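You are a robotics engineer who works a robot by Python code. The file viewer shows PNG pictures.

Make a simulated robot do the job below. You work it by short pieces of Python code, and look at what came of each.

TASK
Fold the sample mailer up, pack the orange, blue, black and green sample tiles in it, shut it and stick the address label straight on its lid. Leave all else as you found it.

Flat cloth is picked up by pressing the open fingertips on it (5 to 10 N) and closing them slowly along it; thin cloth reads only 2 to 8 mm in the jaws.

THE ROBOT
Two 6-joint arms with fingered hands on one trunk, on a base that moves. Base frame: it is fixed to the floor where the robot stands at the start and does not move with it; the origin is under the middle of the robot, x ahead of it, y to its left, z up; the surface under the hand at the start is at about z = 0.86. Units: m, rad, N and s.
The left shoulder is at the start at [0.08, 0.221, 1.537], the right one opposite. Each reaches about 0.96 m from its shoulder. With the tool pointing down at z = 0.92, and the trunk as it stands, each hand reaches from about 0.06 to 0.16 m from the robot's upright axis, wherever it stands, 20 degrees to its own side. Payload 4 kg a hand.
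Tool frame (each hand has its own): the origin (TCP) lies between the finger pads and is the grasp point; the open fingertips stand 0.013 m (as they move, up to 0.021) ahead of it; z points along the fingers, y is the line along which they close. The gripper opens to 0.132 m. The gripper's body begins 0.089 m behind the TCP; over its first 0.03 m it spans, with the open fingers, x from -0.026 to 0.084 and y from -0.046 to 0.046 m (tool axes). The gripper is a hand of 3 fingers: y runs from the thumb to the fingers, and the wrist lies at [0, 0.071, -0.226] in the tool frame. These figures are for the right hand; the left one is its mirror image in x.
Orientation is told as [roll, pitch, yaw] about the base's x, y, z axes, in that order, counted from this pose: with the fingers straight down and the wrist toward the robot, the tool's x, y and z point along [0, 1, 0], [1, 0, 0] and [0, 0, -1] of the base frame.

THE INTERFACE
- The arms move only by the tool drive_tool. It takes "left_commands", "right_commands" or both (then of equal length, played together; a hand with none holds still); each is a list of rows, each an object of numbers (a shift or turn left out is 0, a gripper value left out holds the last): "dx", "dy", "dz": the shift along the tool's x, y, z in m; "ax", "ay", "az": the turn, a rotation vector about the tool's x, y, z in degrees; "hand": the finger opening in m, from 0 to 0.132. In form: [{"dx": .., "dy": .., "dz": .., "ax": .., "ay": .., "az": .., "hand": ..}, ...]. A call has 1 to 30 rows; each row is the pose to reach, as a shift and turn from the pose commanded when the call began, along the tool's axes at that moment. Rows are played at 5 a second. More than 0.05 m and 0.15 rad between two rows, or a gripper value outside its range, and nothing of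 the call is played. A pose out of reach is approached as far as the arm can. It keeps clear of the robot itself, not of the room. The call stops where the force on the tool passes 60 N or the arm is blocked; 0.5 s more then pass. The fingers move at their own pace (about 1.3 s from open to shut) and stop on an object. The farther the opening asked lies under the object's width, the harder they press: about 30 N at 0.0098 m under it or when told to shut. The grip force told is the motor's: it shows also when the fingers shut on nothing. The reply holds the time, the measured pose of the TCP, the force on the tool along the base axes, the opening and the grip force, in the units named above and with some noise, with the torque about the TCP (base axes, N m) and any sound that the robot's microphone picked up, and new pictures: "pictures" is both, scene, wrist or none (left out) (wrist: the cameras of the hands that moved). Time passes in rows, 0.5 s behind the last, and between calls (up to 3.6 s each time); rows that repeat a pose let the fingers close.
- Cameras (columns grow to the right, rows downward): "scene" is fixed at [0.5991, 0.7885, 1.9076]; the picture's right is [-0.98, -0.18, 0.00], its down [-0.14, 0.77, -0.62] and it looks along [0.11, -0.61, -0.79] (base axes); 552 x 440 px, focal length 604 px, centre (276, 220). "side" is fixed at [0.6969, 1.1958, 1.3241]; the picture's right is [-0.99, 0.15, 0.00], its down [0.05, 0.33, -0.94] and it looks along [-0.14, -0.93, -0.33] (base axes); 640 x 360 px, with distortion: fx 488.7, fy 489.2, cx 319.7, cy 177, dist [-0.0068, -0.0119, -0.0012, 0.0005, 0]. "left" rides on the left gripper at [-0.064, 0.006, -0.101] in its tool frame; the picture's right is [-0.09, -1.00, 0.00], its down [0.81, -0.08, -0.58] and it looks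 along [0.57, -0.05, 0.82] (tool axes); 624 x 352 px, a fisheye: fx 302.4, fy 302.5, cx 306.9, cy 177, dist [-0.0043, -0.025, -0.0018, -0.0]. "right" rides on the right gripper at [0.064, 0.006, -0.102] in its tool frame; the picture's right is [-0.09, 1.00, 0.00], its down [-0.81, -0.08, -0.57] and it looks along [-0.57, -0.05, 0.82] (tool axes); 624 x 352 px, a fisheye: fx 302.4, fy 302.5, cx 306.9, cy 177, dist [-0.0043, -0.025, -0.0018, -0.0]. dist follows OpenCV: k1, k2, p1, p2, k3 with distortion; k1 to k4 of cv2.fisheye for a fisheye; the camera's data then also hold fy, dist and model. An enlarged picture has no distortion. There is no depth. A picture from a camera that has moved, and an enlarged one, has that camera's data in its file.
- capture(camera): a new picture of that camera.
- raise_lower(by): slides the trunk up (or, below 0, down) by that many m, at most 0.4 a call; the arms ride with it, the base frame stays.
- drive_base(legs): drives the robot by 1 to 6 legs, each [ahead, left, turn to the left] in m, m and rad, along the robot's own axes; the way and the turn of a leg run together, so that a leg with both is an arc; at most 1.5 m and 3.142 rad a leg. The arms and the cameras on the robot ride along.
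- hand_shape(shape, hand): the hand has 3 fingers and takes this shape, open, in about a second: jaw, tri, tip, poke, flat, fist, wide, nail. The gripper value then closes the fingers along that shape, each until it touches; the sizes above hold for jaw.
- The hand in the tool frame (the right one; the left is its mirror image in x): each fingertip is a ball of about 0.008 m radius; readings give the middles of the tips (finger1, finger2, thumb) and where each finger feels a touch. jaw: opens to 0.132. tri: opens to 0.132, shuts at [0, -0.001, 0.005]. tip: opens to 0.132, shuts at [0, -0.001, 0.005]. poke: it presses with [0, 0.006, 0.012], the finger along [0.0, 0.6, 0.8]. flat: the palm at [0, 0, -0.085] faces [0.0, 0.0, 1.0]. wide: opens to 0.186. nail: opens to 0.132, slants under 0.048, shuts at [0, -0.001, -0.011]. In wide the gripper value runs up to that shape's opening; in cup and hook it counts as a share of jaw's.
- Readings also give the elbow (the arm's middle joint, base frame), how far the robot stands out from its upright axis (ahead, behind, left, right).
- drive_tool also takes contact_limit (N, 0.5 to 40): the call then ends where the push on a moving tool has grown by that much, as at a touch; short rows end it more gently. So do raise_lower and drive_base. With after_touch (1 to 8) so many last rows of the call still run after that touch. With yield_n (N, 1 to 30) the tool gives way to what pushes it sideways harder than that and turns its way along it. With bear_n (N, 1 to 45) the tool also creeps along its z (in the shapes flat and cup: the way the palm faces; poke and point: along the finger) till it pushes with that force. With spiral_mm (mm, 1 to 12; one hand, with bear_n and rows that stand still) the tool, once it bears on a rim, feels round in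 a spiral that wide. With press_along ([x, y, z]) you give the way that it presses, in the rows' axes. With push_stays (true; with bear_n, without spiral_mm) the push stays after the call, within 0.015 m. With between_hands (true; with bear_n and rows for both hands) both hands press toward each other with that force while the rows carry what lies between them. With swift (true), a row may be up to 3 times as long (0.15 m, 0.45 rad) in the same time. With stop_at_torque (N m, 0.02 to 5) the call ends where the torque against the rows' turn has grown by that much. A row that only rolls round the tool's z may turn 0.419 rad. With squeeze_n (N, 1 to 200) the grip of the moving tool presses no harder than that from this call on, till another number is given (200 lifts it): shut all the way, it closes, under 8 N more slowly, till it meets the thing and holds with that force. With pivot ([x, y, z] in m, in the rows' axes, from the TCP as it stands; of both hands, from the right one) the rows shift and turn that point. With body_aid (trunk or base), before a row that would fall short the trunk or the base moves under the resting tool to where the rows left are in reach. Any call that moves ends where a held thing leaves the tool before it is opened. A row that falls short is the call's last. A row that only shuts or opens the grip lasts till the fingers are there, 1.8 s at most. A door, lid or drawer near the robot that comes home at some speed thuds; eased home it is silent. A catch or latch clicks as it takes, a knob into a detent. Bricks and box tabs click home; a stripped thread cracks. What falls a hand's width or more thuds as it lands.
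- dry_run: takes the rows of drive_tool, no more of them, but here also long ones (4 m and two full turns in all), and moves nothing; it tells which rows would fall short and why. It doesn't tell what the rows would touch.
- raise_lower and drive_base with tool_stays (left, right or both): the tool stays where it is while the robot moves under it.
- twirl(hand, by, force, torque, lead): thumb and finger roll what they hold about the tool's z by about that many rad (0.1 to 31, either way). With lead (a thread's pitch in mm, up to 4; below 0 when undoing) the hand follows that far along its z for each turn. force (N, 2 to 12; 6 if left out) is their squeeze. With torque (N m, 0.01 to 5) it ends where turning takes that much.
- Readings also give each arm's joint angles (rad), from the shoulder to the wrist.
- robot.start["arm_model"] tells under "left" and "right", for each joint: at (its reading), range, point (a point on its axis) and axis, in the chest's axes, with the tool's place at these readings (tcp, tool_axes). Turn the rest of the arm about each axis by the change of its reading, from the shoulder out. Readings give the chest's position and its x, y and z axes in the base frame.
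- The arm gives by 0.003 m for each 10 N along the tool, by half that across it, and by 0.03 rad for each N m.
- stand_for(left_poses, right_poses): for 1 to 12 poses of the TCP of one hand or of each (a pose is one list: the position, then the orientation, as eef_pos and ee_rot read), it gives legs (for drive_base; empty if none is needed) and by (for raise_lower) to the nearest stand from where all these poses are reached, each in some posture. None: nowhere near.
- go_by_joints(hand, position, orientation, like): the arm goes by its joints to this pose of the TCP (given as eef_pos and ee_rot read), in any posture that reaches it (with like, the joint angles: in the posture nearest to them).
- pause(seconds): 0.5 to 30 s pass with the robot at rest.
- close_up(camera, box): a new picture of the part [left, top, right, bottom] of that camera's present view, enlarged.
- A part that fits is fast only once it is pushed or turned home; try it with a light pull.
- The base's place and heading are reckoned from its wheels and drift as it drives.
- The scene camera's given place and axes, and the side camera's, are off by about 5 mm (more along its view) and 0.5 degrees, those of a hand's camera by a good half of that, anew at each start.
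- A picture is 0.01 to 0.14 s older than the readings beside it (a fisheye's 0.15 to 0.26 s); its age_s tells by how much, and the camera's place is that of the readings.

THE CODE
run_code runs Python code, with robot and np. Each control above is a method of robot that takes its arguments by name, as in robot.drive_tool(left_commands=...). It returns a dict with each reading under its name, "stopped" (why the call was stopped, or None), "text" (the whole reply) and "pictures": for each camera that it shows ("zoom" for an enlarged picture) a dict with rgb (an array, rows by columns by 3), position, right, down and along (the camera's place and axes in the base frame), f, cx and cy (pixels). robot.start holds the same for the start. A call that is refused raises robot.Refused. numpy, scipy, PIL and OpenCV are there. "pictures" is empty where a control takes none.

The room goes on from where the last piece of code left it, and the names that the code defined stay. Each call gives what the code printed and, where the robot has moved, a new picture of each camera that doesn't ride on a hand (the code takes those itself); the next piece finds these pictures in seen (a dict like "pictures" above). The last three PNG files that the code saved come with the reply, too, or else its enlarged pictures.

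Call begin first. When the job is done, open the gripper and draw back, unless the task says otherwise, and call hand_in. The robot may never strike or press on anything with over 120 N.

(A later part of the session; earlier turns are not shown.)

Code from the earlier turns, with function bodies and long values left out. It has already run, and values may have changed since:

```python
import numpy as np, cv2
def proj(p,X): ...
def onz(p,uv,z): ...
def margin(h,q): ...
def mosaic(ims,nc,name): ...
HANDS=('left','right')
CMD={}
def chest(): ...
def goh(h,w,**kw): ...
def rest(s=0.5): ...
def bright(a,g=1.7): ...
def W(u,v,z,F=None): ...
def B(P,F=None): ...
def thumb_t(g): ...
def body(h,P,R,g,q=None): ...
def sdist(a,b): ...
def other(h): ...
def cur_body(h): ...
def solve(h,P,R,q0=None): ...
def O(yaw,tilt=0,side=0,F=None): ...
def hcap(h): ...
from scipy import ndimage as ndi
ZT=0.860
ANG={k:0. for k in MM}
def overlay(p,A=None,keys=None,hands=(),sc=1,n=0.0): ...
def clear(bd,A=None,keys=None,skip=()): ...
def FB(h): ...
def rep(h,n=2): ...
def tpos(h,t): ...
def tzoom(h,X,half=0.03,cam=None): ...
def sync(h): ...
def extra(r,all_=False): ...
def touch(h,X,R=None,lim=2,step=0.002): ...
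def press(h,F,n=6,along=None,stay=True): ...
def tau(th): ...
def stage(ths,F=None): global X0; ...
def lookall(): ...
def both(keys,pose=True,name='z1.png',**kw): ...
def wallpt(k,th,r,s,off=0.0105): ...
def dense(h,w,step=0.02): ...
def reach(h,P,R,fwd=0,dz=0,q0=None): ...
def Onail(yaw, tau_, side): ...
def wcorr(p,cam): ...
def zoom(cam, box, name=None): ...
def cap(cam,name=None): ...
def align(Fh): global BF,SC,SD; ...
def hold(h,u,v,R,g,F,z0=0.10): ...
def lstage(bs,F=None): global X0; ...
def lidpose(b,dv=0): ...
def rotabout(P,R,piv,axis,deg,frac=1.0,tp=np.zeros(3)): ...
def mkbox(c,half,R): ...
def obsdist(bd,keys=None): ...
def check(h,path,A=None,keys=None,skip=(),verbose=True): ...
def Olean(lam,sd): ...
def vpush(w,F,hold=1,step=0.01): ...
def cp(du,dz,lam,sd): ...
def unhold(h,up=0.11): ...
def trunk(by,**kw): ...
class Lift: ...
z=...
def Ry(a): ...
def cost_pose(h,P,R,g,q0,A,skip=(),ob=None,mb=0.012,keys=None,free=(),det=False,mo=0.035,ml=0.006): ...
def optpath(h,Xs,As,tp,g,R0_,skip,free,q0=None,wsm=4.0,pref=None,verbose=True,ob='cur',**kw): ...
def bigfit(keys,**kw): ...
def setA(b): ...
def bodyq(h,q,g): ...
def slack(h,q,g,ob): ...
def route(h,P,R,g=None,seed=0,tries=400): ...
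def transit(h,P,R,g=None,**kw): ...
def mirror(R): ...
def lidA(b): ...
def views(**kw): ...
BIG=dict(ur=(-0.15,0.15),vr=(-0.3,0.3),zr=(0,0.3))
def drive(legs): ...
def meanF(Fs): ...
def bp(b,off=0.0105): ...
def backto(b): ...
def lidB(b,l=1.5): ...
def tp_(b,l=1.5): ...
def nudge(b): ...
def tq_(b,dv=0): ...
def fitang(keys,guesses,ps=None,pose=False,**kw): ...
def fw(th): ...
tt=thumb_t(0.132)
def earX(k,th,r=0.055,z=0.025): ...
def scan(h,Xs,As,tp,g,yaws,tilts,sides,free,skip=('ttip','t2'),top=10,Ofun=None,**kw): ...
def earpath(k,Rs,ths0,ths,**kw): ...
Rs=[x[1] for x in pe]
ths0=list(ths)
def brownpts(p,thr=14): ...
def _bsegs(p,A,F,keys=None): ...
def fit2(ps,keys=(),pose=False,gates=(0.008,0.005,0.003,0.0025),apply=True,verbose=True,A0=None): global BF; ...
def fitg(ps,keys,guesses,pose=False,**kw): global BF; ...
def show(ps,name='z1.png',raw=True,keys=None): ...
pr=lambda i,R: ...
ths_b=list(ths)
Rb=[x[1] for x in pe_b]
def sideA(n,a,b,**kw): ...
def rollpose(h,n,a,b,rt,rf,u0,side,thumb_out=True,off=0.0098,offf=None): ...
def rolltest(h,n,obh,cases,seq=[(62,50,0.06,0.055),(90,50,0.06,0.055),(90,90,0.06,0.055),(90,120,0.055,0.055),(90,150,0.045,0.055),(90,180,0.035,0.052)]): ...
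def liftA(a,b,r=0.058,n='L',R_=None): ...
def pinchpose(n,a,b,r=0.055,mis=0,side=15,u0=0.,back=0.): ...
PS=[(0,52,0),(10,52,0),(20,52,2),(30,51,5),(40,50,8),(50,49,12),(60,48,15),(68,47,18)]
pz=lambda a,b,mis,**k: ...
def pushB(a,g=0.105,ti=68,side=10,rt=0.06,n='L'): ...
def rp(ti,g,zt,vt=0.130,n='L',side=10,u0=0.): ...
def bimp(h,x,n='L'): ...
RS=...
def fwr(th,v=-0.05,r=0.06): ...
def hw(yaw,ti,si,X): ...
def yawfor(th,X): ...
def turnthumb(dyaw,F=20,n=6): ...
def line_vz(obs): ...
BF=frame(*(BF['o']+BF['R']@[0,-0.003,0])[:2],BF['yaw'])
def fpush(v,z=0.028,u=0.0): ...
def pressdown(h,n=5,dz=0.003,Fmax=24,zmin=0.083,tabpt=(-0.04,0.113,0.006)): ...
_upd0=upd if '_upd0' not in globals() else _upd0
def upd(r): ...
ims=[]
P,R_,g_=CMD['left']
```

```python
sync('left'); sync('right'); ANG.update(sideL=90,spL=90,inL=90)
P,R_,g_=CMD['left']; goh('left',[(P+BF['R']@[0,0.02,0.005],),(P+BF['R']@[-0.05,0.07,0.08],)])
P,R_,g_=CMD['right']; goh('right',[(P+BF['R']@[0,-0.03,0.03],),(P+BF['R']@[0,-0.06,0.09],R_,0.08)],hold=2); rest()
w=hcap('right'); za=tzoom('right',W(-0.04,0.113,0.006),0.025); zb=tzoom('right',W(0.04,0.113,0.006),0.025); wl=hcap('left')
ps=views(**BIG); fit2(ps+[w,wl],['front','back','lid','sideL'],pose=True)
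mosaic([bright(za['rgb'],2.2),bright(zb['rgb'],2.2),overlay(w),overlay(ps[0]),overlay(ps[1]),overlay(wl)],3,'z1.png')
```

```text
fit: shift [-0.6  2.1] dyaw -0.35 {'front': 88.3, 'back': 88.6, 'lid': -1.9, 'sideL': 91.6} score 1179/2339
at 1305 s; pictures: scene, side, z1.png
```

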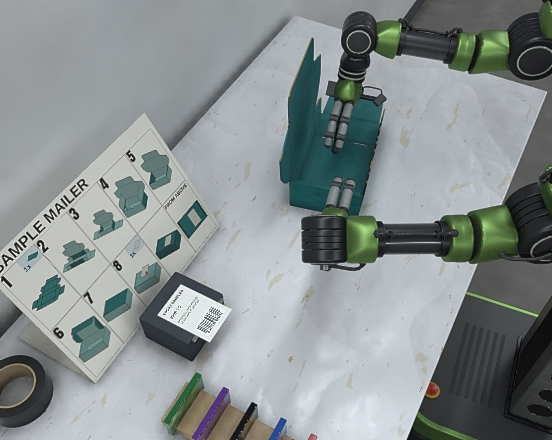

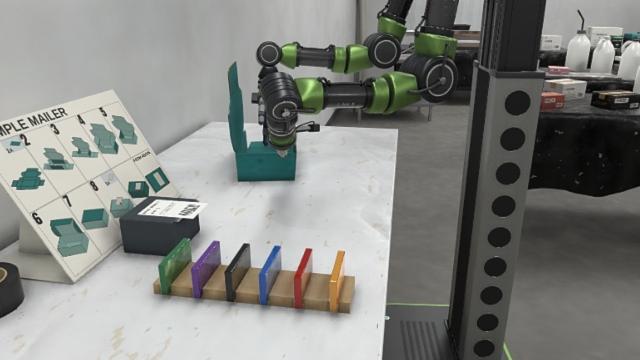

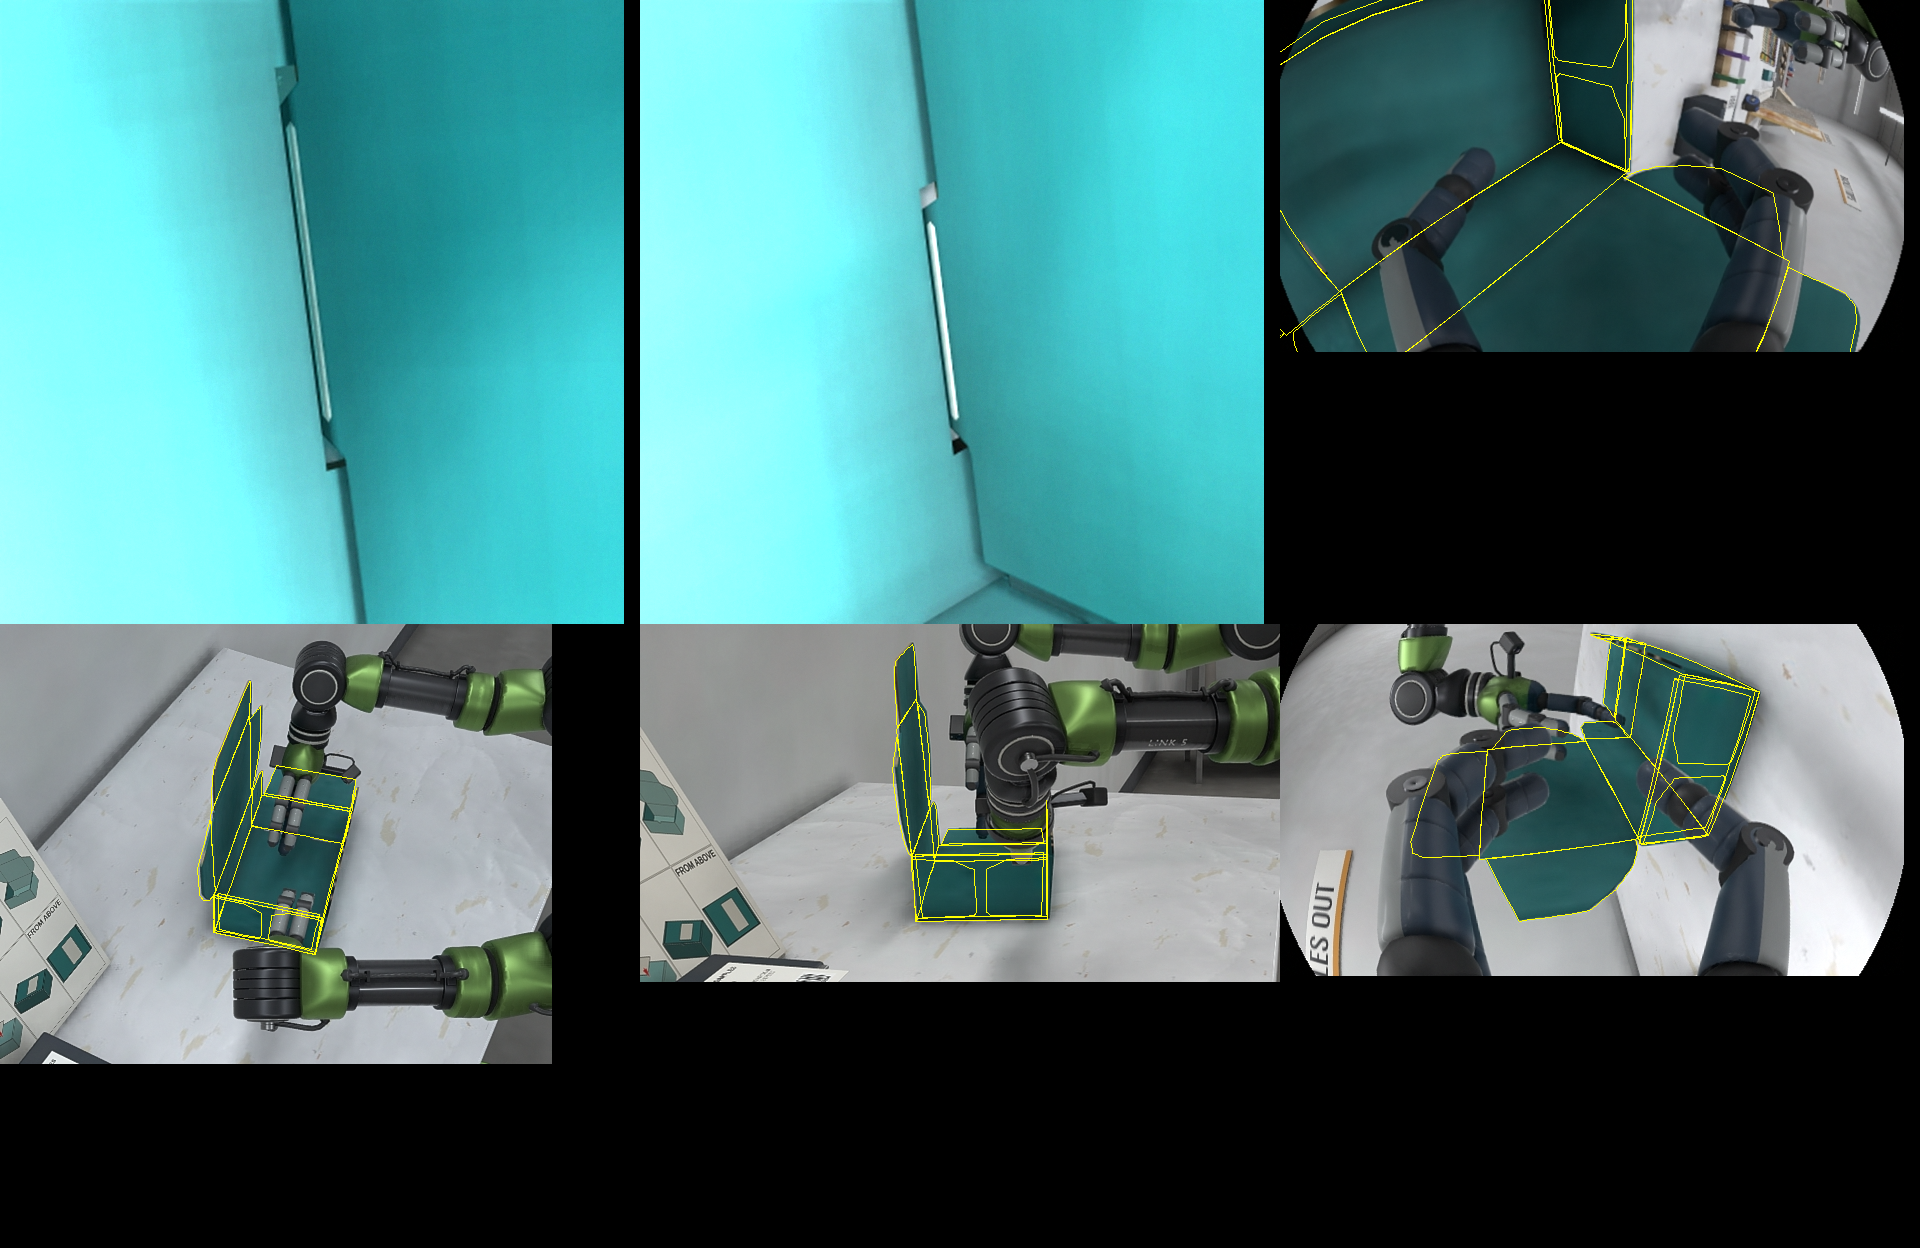

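```python
ANG.update(sideL=90.5,spL=90,inL=90,feL=90,beL=90)
L=Lift('right',(-0.008,-0.2825,0),(0,1,0),0.079,-90); L.X0=np.array([-0.008,-0.2925,0.0085]); q=None; bods=[]
for th in (0,12,25,45,60,75):
    P,R_=L.pose(L.arc(th),L.tau(th)); q=solve('right',P,R_,q); bd=body('right',P,R_,0.132,q); bods.append(bd)
    print(th,np.round(B(P),3),'m %.2f'%margin('right',q),np.round(q,1),clear(bd,sideA('R',0,th),skip=('ttip','t2'))[0],'low %.3f'%((bd[0][:,2]-bd[1]).min()-ZT))
out=[]
for g_ in (0.132,0.06):
 for u in (-0.02,0.0):
  for y in (90,110,130,150,-170,-150):
    for ti in (15,25):
        for si in (-15,0,15):
            R_=O(y,ti,si); P=W(u,-0.18,0.011)-R_@thumb_t(g_); q=solve('left',P,R_)
            if q is None: continue
            bd=body('left',P,R_,g_,q); c=clear(bd,skip=('ttip','t2'))[0]; sd=min(sdist(bd,b)[0] for b in bods[:5]); C,Ax=chest(); X=(bd[0]-C)@Ax
            tr=(np.linalg.norm(np.maximum(np.abs(X[:,:2]-[-0.1,0])-[0.07,0.07],0),axis=1)-bd[1]).min()
            out.append((round(min(c[0]/0.012,sd/0.04,margin('left',q)/0.3),2),g_,u,y,ti,si,c,round(sd,3),round(margin('left',q),2),round(tr,3)))
for o in sorted(out,reverse=True)[:12]: print(o)
```

```text
0 [-0.008 -0.366  0.022] m 0.37 [ 0.4  0.5  0.   0.9  0.5 -1.6  1. ] (0.0298, 'inR', 't1') low 0.000
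12 [-0.008 -0.366  0.028] m 0.32 [ 0.4  0.6  0.   0.7  0.6 -1.7  1. ] (0.0308, 'inR', 't1') low 0.013
25 [-0.008 -0.36   0.037] m 0.27 [ 0.4  0.6  0.   0.6  0.7 -1.7  1. ] (0.0315, 'inR', 't1') low 0.015
45 [-0.008 -0.343  0.049] m 0.22 [ 0.5  0.7  0.   0.5  0.8 -1.8  0.9] (0.0324, 'inR', 't1') low 0.017
60 [-0.008 -0.326  0.061] m 0.16 [ 0.4  0.6  0.   0.7  0.8 -1.8  1. ] (0.0321, 'inR', 't1') low 0.029
75 [-0.008 -0.307  0.069] m 0.14 [ 0.4  0.5  0.   0.9  0.8 -1.9  1.1] (0.0313, 'inR', 't1') low 0.037
(1.84, 0.132, 0.0, -150, 25, 15, (0.0269, 'front', 'cam'), 0.074, 0.81, np.float64(0.127))
(1.84, 0.132, -0.02, -150, 25, 15, (0.0279, 'front', 'cam'), 0.074, 0.88, np.float64(0.125))
(1.82, 0.132, 0.0, -170, 25, 15, (0.0284, 'sideR', 't1'), 0.073, 0.82, np.float64(0.13))
(1.8, 0.132, -0.02, -170, 25, 15, (0.0284, 'sideR', 't1'), 0.072, 0.91, np.float64(0.127))
(1.77, 0.132, 0.0, -170, 15, 15, (0.022, 'front', 'cam'), 0.071, 0.92, np.float64(0.124))
(1.71, 0.132, 0.0, -150, 15, 15, (0.0216, 'front', 'cam'), 0.068, 0.79, np.float64(0.122))
(1.71, 0.132, -0.02, -170, 15, 15, (0.0205, 'front', 'cam'), 0.072, 0.99, np.float64(0.122))
(1.54, 0.132, -0.02, -150, 15, 15, (0.029, 'sideR', 't1'), 0.061, 0.87, np.float64(0.119))
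(1.45, 0.132, -0.02, 90, 15, -15, (0.0174, 'front', 'f1'), 0.061, 0.7, np.float64(0.125))
(1.41, 0.132, 0.0, 90, 15, -15, (0.029, 'sideR', 't1'), 0.056, 0.74, np.float64(0.128))
(1.35, 0.132, -0.02, -170, 25, 0, (0.0295, 'sideR', 't1'), 0.057, 0.4, np.float64(0.13))
(1.3, 0.132, -0.02, 90, 25, -15, (0.0181, 'front', 'f2'), 0.052, 0.55, np.float64(0.124))
at 1305 s; pictures: none, as the robot has not moved
```

```python
print(BF['o'],BF['yaw'])
def mtest(h,poses,fwd=0,dz=0): return [reach(h,x[0],x[1],fwd,dz) for x in poses]
pin=[pinchpose('R',a,b,mis=m,side=20)[0] for a,b,m in PS]
rol=[rp(*r_,n='R') for r_ in RS[2::2]]+[rp(75,0.036,0.05,n='R',side=0)]
ear=[(earX('feR',x)-mirror(R_)@tt,mirror(R_)) for x,R_ in zip(ths0,Rs)]+[(earX('beR',x)-mirror(R_)@tt,mirror(R_)) for x,R_ in zip(ths_b,Rb)]
lf=[L.pose(L.arc(th),L.tau(th)) for th in (0,25,45,75)]
for fwd,dz in((0,0),(0,0.04),(0.04,0.04)):
    print(fwd,dz)
    for nm,ps_ in(('lift',lf),('pin',pin),('roll',rol),('ear',ear)): print('  ',nm,mtest('right',ps_,fwd,dz))
```

```text
[ 0.6427 -0.1894  0.    ] -5.231739032681857
0 0
   lift [0.37, 0.27, 0.22, 0.14]
   pin [0.74, 0.69, 0.63, 0.57, 0.51, 0.45, 0.39, 0.34]
   roll [0.52, 0.49, 0.46, 0.45, 0.47, 0.49, 0.55]
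   ear [0.35, 0.34, 0.37, 0.4, 0.46, 0.59, 0.67, 0.6, 0.53, None, None, 0.15, 0.26, 0.33, 0.44, 0.54, 0.64, 0.74]
0 0.04
   lift [0.54, None, None, 0.27]
   pin [0.87, 0.81, 0.74, 0.68, 0.61, 0.54, 0.47, 0.42]
   roll [0.64, 0.61, 0.57, 0.55, 0.58, 0.59, None]
   ear [0.35, 0.33, 0.37, 0.39, 0.45, 0.59, 0.7, 0.72, 0.65, None, None, 0.09, 0.22, 0.29, 0.41, 0.51, 0.62, 0.73]
0.04 0.04
   lift [0.42, 0.3, 0.24, 0.16]
   pin [0.84, 0.79, 0.73, 0.66, 0.59, 0.51, 0.43, 0.37]
   roll [0.6, 0.58, 0.54, 0.51, 0.53, 0.55, 0.62]
   ear [0.36, 0.34, 0.37, 0.4, 0.46, 0.6, 0.72, 0.7, 0.63, None, None, 0.12, 0.23, 0.3, 0.42, 0.52, 0.64, 0.75]
at 1305 s; pictures: none, as the robot has not moved
```

```python
P,R_=L.pose(np.array([-0.008,-0.30,0.07]),7); transit('right',P,R_,0.132)
RL=O(-160,22,15); P=W(-0.005,-0.18,0.011)-RL@tt
transit('left',P+[0,0,0.075],RL,0.132); goh('left',[(P+[0,0,0.01],)],step=0.015,hold=1); rest(); rep('left',1)
print(touch('left',P-[0,0,0.008],step=0.002)); press('left',28,n=8); rep('left',1); sync('right')
w=hcap('right'); RV=dict(ur=(-0.13,0.13),vr=(-0.3,-0.08),zr=(0,0.1)); ps=views(**BIG); fit2(ps+[w],[],pose=True)
z=tzoom('right',W(-0.008,-0.2825,0.002),0.06)
mosaic([overlay(w,hands=HANDS),overlay(z,hands=HANDS),overlay(ps[0],hands=HANDS),overlay(ps[1],hands=HANDS)],2,'z1.png')
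```

```text
Traceback (most recent call last):
  File "code157", line 1, in <module>
    P,R_=L.pose(np.array([-0.008,-0.30,0.07]),7); transit('right',P,R_,0.132)
                                                  ~~~~~~~^^^^^^^^^^^^^^^^^^^^
RuntimeError: no route; start [0.07  0.028 0.284 0.121 0.143 0.422] goal [0.062 0.061 0.224 0.352 0.177 0.183]
at 1305 s; pictures: none, as the robot has not moved
```

```python
def via(h,*poses,**kw):
    for x in poses: transit(h,*x,**kw)
P,R_=L.pose(np.array([-0.008,-0.30,0.07]),7)
via('right',(W(-0.12,-0.25,0.16),O(60,45,-15),0.08),(W(-0.08,-0.33,0.12),O(-40,35,25),0.132),(P,R_,0.132))
RL=O(-160,22,15); P=W(-0.005,-0.18,0.011)-RL@tt
transit('left',P+[0,0,0.075],RL,0.132); goh('left',[(P+[0,0,0.01],)],step=0.015,hold=1); rest(); rep('left',1)
print(touch('left',P-[0,0,0.008],step=0.002)); press('left',28,n=8); rep('left',1); sync('right')
w=hcap('right'); RV=dict(ur=(-0.13,0.13),vr=(-0.3,-0.08),zr=(0,0.1)); ps=views(**BIG); fit2(ps+[w],[],pose=True)
z=tzoom('right',W(-0.008,-0.2825,0.002),0.06)
mosaic([overlay(w,hands=HANDS),overlay(z,hands=HANDS),overlay(ps[0],hands=HANDS),overlay(ps[1],hands=HANDS)],2,'z1.png')
```

```text
left tcp [ -69.8 -196.3   50.5] f1 [-141.9 -203.2   69.6] f2 [-134.1 -225.1   75.6] th [  -3.2 -181.3   20. ] F [ 0.2  0.  -0.1] 
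True
left tcp [ -69.  -196.9   39.7] f1 [-142.  -204.7   54.5] f2 [-134.3 -226.7   60.7] th [   0.2 -180.7   12.3] F [-8.5  1.7 25.8] [None, None, [-0.0052, -0.0852, 0.0099]]
fit: shift [ 0. -0.] dyaw 0.02 {} score 438/1815
at 1329 s; pictures: scene, side, z1.png
```

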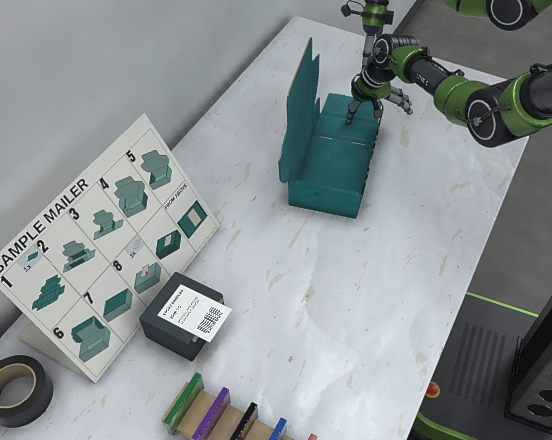

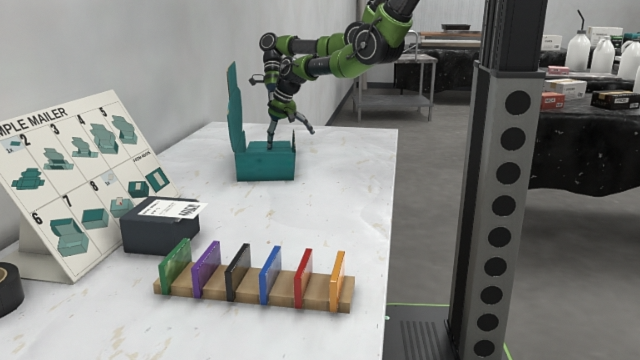

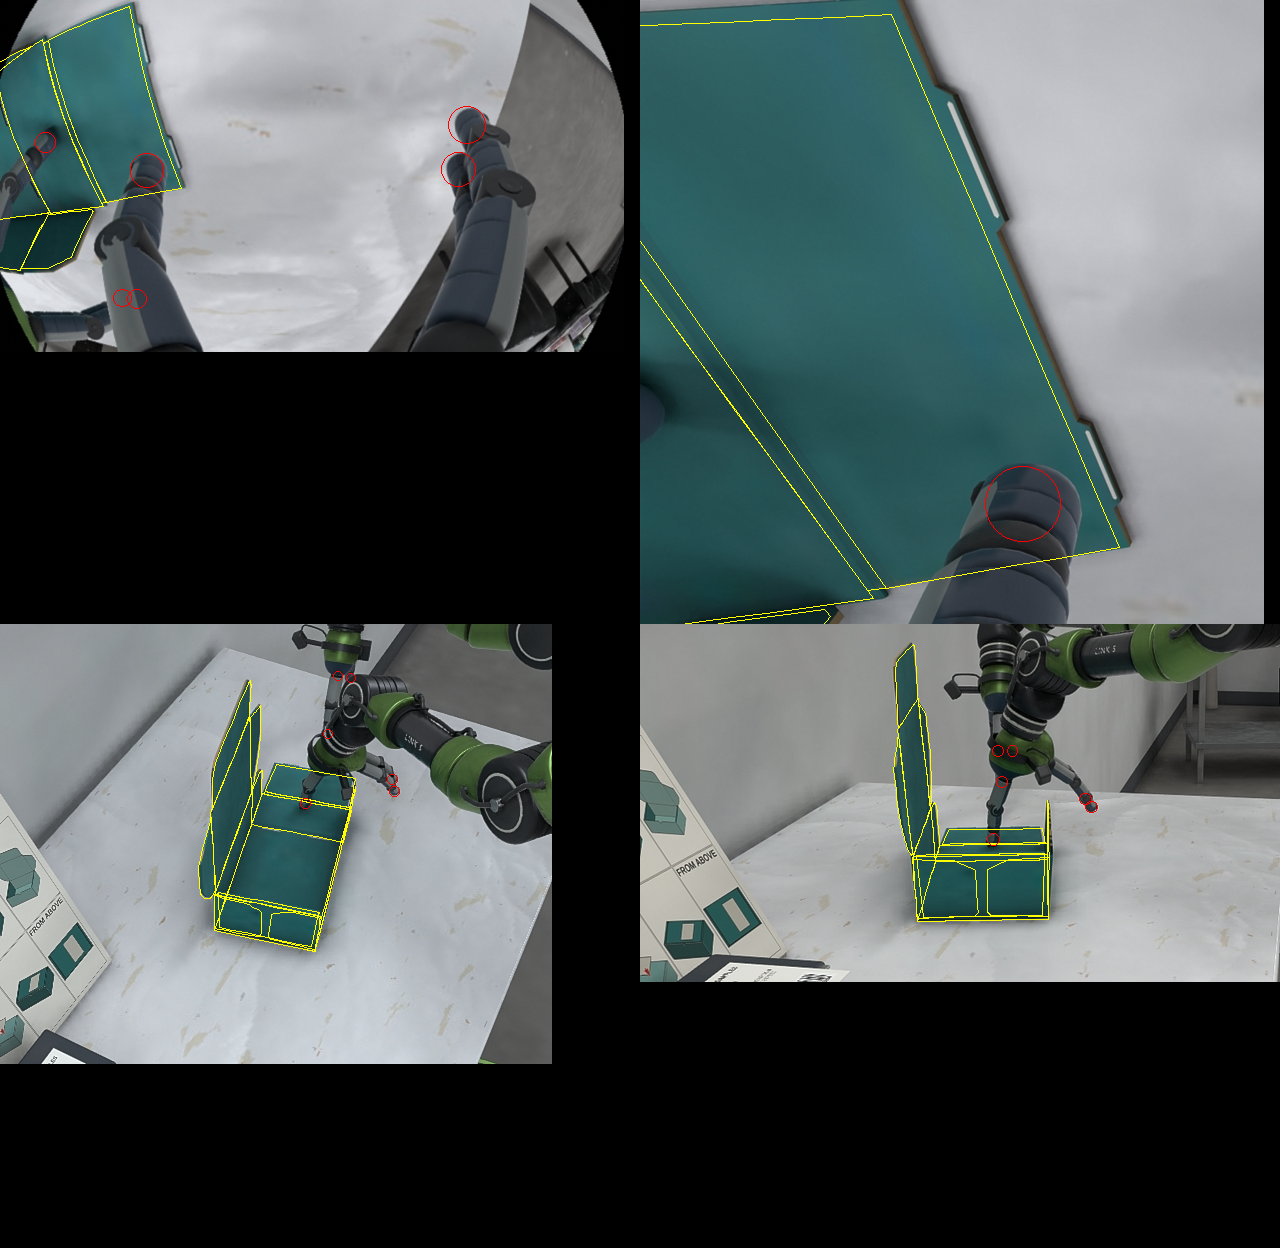

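```python
e=[B(onz(z,uv,ZT+0.003)) for uv in ((356,232),(434,415),(490,545))]; print(np.round(np.array(e)*1000,1))
L=Lift('right',(-0.003,float(np.mean([e[0][1],e[1][1]])),0),(0,1,0),0.079,-90)
print(L.engage(10)); rep('left',1)
print(L.stage(np.arange(.75,9.1,.75),10))
mosaic([bright(i,1.4) for i in L.ims],2,'z1.png')
```

```text
[[  27.5 -285.9    3. ]
 [ -22.  -286.2    3. ]
 [ -69.  -286.7    3. ]]
right tcp [  -3.  -373.6   20.2] f1 [   8.9 -447.2   24.2] f2 [ -15.3 -447.9   23.9] th [  -2.8 -299.     8.5] F [-0.5  0.1  1.1] [None, None, [0.0002, -0.0762, 0.012]]
right tcp [  -1.5 -368.6   20.9] f1 [  10.2 -442.2   24.8] f2 [ -14.  -442.8   24.5] th [  -1.3 -293.9    9.3] F [-0.2 -1.3  2.9] [None, None, [-0.0001, -0.0766, 0.0123]]
right tcp [  -2.4 -365.1   19.9] f1 [   9.4 -438.7   24.2] f2 [ -14.8 -439.3   23.9] th [  -2.5 -292.6    6.3] F [ -1.  -10.5   3.9] [None, None, [-0.0013, -0.0801, 0.0085]]
-10.496567824891347
left tcp [ -66.4 -196.1   39.2] f1 [-139.4 -204.4   53.5] f2 [-131.6 -226.3   59.7] th [   2.9 -178.7   14.3] F [-6.5  3.3 27.2] [None, None, [-0.0054, -0.0845, 0.0087]]
right tcp [  -1.1 -365.8   24. ] f1 [  10.5 -439.5   21.8] f2 [ -13.7 -440.1   21.4] th [  -0.9 -290.8   17.9] F [ -0.1 -10.9   1.3] [None, None, [-0.0011, -0.0833, 0.0109]]
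-10.922256195456159
at 1344 s; pictures: scene, side, z1.png
```

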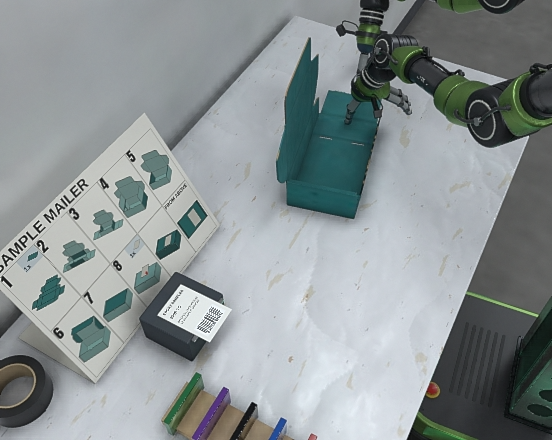

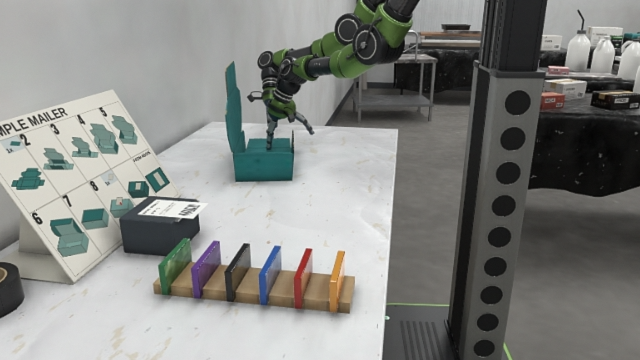

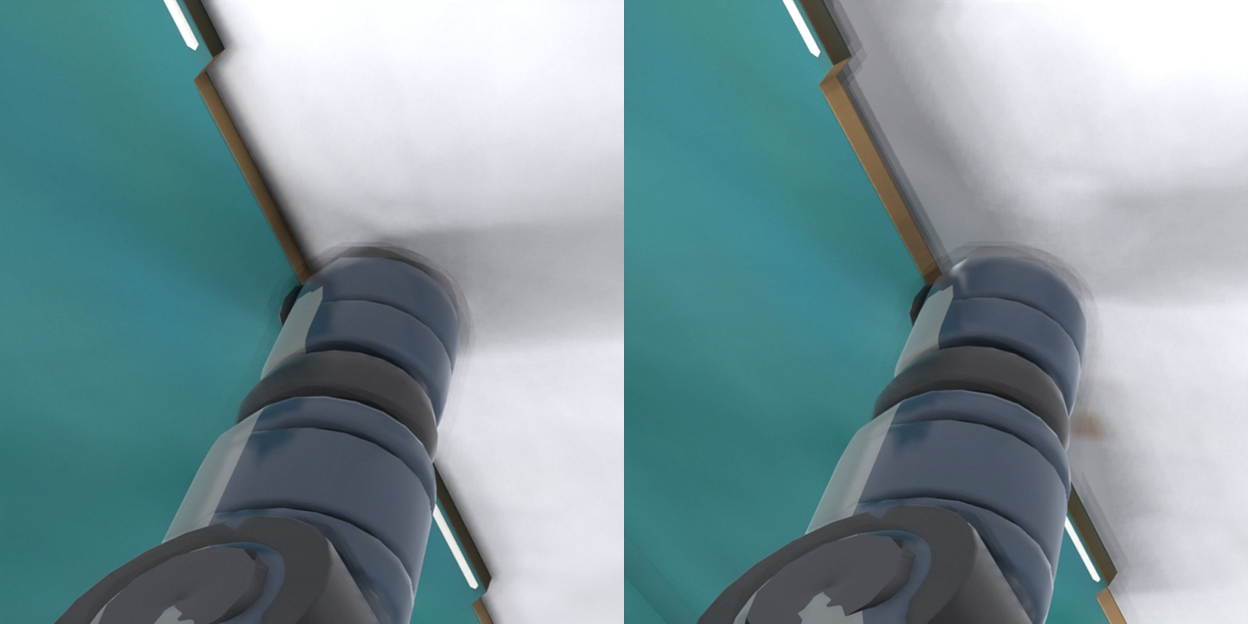

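```python
print(L.stage(np.arange(10,18.1,1),8))
print(L.stage(np.arange(20,32.1,2),6))
print(L.stage(np.arange(35,50.1,3)))
mosaic([bright(i,1.4) for i in L.ims[-3:]],3,'z1.png'); rep('left',1)
```

```text
right tcp [  -1.1 -365.3   29. ] f1 [  10.4 -438.5   20. ] f2 [ -13.8 -439.    19.6] th [  -1.5 -289.2   29.5] F [ 0.2 -6.   1. ] [None, None, [-0.0005, -0.0848, 0.0087]]
-5.996121500000268
right tcp [  -0.6 -357.2   38.5] f1 [  11.4 -428.9   21.2] f2 [ -12.8 -429.5   20.9] th [  -1.1 -283.    47.5] F [-0.3 -0.4  0. ] 
-0.390303191634084
right tcp [  -3.3 -340.3   51. ] f1 [   8.7 -410.3   27.8] f2 [ -15.5 -410.8   27.4] th [  -3.8 -267.1   66.1] F [ 0.1  0.2 -0. ] 
0.18743083591608173
left tcp [ -66.9 -197.5   38.2] f1 [-140.  -205.7   52.2] f2 [-132.2 -227.7   58.3] th [   2.1 -180.7   12.4] F [-3.6  4.9 28.2] [None, None, [-0.0058, -0.0838, 0.0105]]
at 1354 s; pictures: scene, side, z1.png
```

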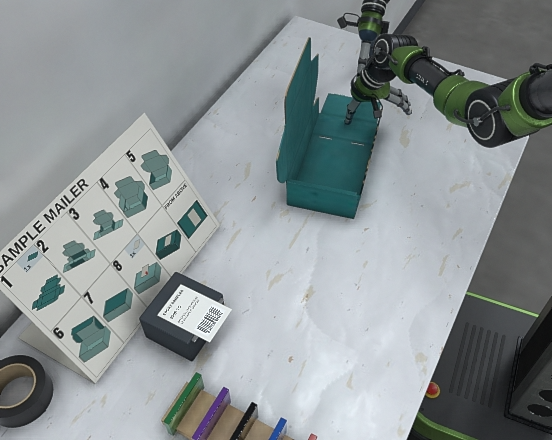

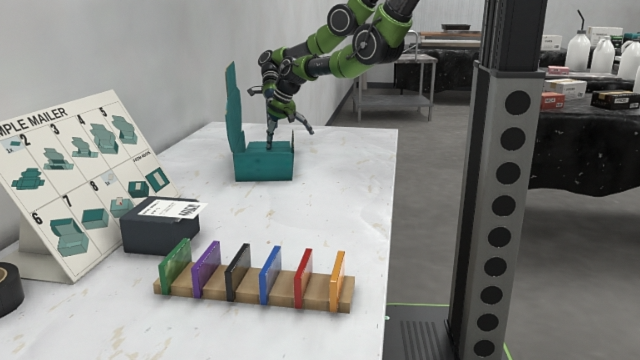

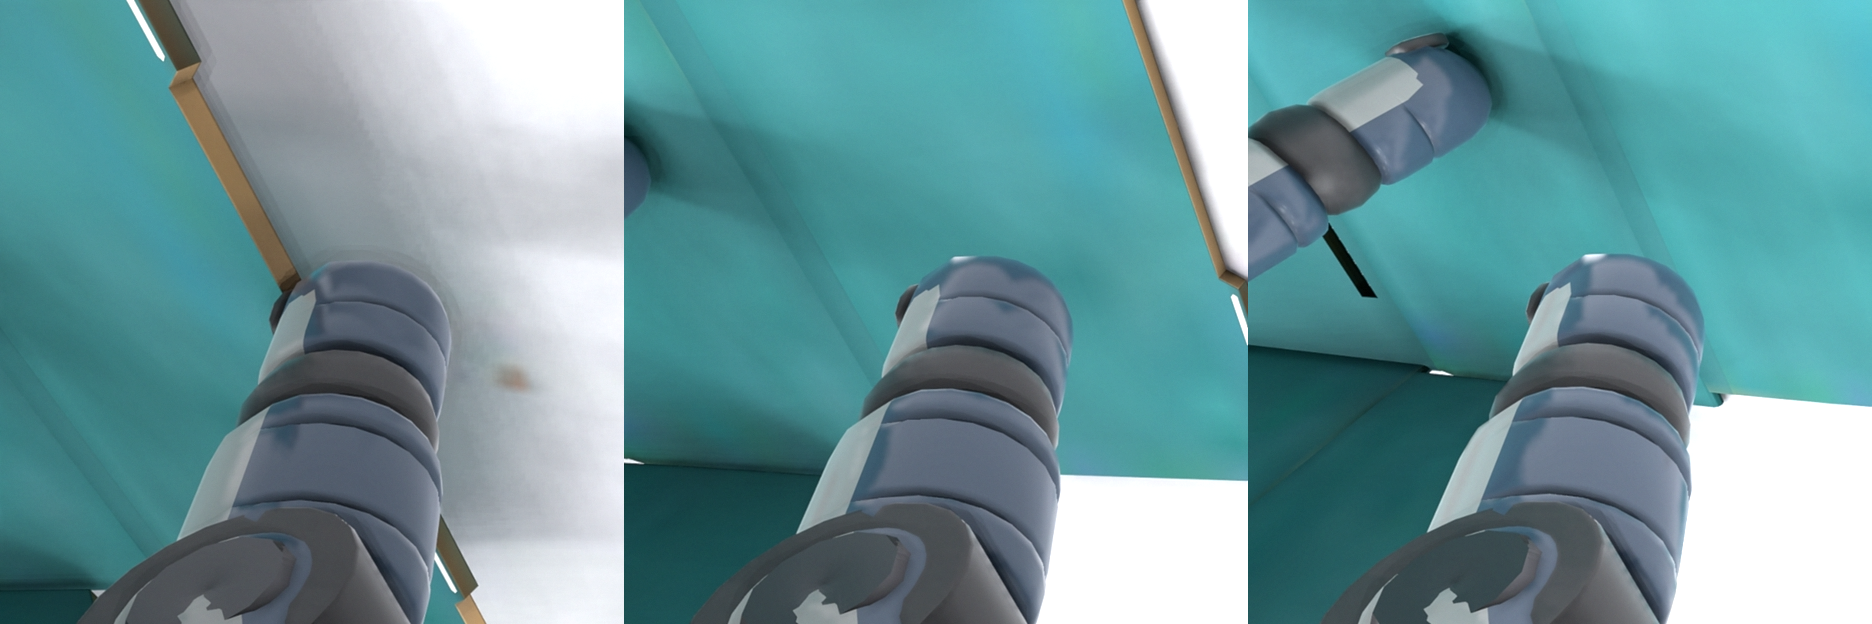

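```python
goh('right',[L.pose(np.array([-0.003,-0.305,0.06]),7)],hold=2); rest()
z=tzoom('right',W(-0.003,-0.2825,0.002),0.06); w=hcap('right')
def edge_v(p,s,vr=(0.27,0.30),ur=(-0.018,0.018),zz=0.003):
    im=p['rgb'].astype(float); out=[]
    for u in np.linspace(*ur,7):
        vs=s*np.arange(vr[0],vr[1],0.0002); uv=proj(p,np.array([W(u,v,zz) for v in vs])); c=np.stack([ndi.map_coordinates(im[...,k],[uv[:,1]-.5,uv[:,0]-.5],order=1) for k in range(3)],1)
        t_=(c[:,1]-c[:,0])>12; out.append(vs[np.argmin(t_)])
    return np.median(out),np.round(np.array(out)*1000,1)
print(edge_v(z,-1)); mosaic([overlay(z),overlay(w)],2,'z1.png')
```

```text
(np.float64(-0.2847999999999984), array([-284.8, -284.8, -284.8, -284.8, -285. , -285. , -285. ]))
at 1356 s; pictures: scene, side, z1.png
```

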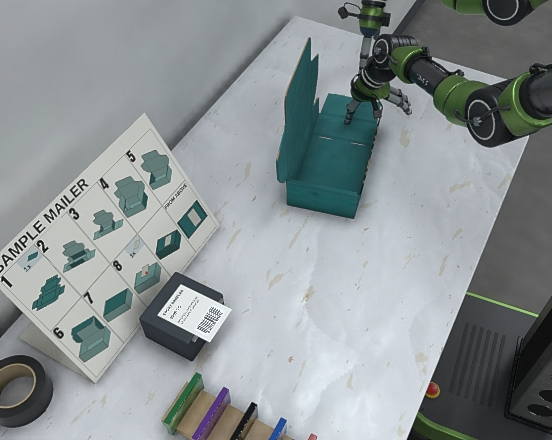

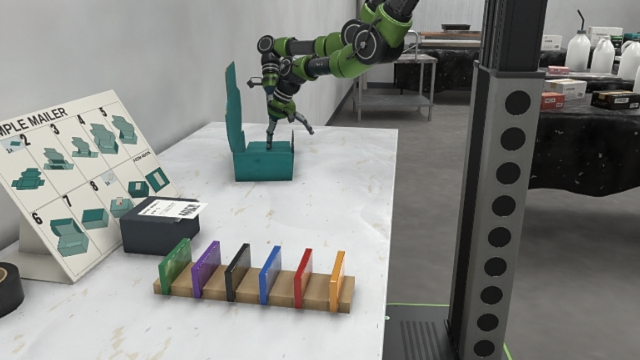

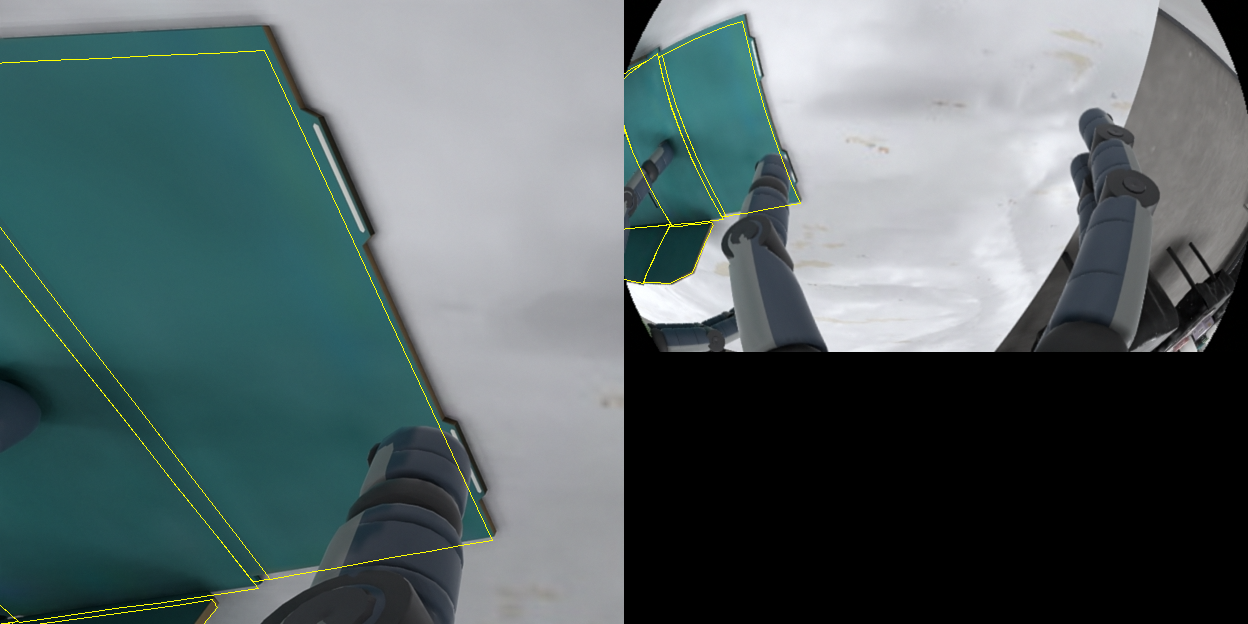

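```python
L=Lift('right',(0.0,-0.2848,0),(0,1,0),0.079,-90)
print(L.engage(10)); print(L.stage(np.arange(.75,9.1,.75),10)); print(L.stage(np.arange(10,16.1,1),9))
def pstage(ths,adv=0.):
    h=L.h; X0=B(tpos(h,L.t)); base=L.arc(L.th); w=[L.pose(X0+L.arc(x)-base+L.d*adv*(i+1)/len(ths),L.tau(x)) for i,x in enumerate(ths)]
    r=goh(h,w,step=0.01,hold=1,mute=True); CMD[h]=w[-1]+(0.132,); L.th=ths[-1]; P,T,F=rep(h,1); L.ims.append(tzoom(h,T[2])['rgb']); return -(F@L.D)
L.th=16
f=pstage(np.arange(17,24.1,1),0.001)
if f>0.5: f=pstage(np.arange(25,34.1,1.5),0.002 if f<6 else 0.0)
mosaic([bright(i,1.4) for i in L.ims[-3:]],3,'z1.png')
```

```text
right tcp [  -1.5 -372.4   21.8] f1 [  10.3 -446.    26.1] f2 [ -13.9 -446.6   25.8] th [  -1.8 -298.8    8.9] F [ 0.2 -0.1  0.9] [None, None, [-0.0004, -0.0766, 0.0123]]
right tcp [  -1.3 -367.2   20.9] f1 [  10.6 -440.8   24.9] f2 [ -13.6 -441.5   24.6] th [  -1.6 -293.6    8.3] F [ 0.3 -1.3  2.8] [None, None, [0.0004, -0.0757, 0.0107]]
right tcp [   0.1 -364.    20. ] f1 [  11.8 -437.7   24.2] f2 [ -12.4 -438.3   23.9] th [  -0.1 -291.2    6.1] F [-0.7 -9.6  4.5] [None, None, [0.0008, -0.08, 0.0087]]
-9.598794130445603
right tcp [  -0.7 -366.2   26. ] f1 [  10.8 -439.9   23.9] f2 [ -13.4 -440.4   23.7] th [  -0.4 -289.9   19.5] F [ -0.5 -11.7   1.3] [None, None, [-0.0008, -0.0851, 0.0108]]
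-11.661145462321903
right tcp [  -0.7 -365.8   28.6] f1 [  10.9 -439.1   20.2] f2 [ -13.3 -439.6   19.9] th [  -0.6 -289.3   28.7] F [ 0.2 -8.   1.5] [None, None, [-0.001, -0.0852, 0.0089]]
-7.958952032704307
right tcp [  -0.6 -361.3   34.6] f1 [  10.7 -434.    21.4] f2 [ -13.5 -434.4   21. ] th [  -0.4 -285.8   41. ] F [ 0.1 -9.2  2.3] [None, None, [-0.001, -0.084, 0.0094]]
right tcp [  -1.6 -353.7   42.2] f1 [   9.9 -425.2   23.8] f2 [ -14.3 -425.6   23.4] th [  -1.6 -278.    53. ] F [ 0.7 -6.4  3.1] [None, None, [-0.0007, -0.0845, 0.0083]]
at 1377 s; pictures: scene, side, z1.png
```

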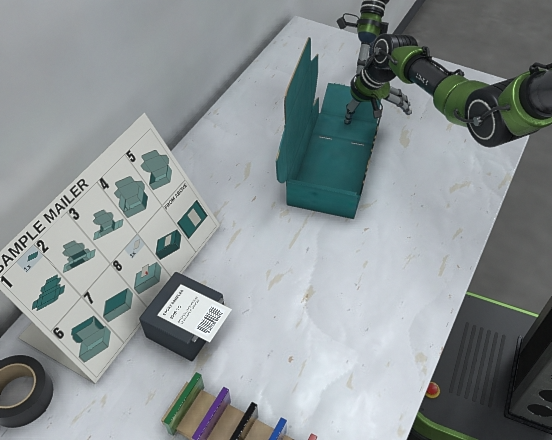

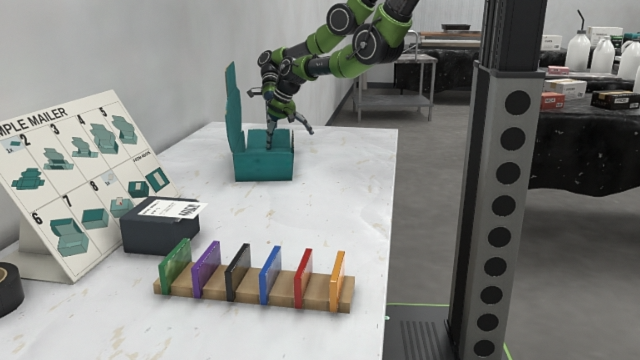

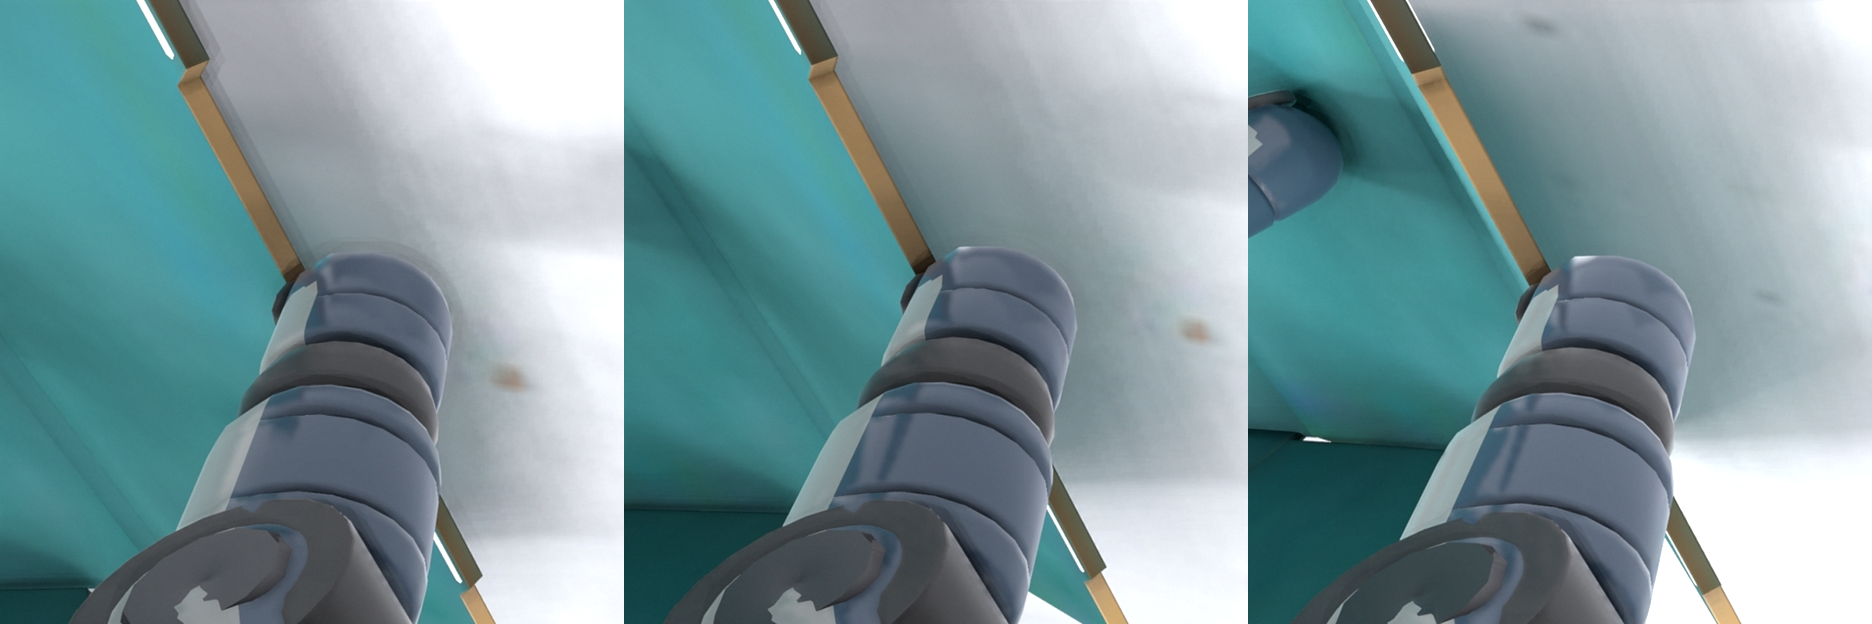

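```python
bl=cur_body('left'); print([clear(bl,sideA('R',0,b),keys=['inR'])[0] for b in (60,75,85,95)])
for a,b in ((34,46),(46,58),(58,70),(70,80)):
    f=pstage(np.arange(a+2,b+.1,2),0.002 if f<5 else 0.0005); F=FB('right'); f=np.hypot(F[1],F[2])
    if f<0.4 or f>16: break
print(sdist(cur_body('left'),cur_body('right')))
mosaic([bright(i,1.4) for i in L.ims[-4:]],2,'z1.png')
```

```text
[(0.0167, 'inR', 'ttip'), (0.0162, 'inR', 'ttip'), (0.0159, 'inR', 'ttip'), (0.0156, 'inR', 'ttip')]
right tcp [  -1.6 -340.7   46.7] f1 [   9.9 -410.5   22.7] f2 [ -14.3 -410.9   22.3] th [  -1.5 -266.1   63.4] F [ 0.8 -4.2  2.6] [None, None, [-0.0017, -0.0852, 0.0093]]
right tcp [  -1.  -323.8   59.3] f1 [  10.6 -393.5   35.1] f2 [ -13.6 -393.9   34.6] th [  -0.7 -249.9   76.3] F [ 0.3 -3.7  3.4] [None, None, [-0.0001, -0.084, 0.0099]]
right tcp [  -0.8 -309.3   64.9] f1 [  11.  -379.1   40.9] f2 [ -13.2 -379.6   40.5] th [  -1.1 -236.    80.7] F [-0.2 -2.   2.4] [None, None, [-0.0004, -0.0826, 0.0093]]
right tcp [  -0.9 -293.2   68.3] f1 [  10.7 -363.    44.5] f2 [ -13.5 -363.4   44.1] th [  -1.  -219.8   83.9] F [ 0.7 -1.5  2.3] [None, None, [-0.0005, -0.0816, 0.0093]]
(0.04298693129988977, np.str_('t0'), np.str_('ttip'))
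at 1386 s; pictures: scene, side, z1.png
```

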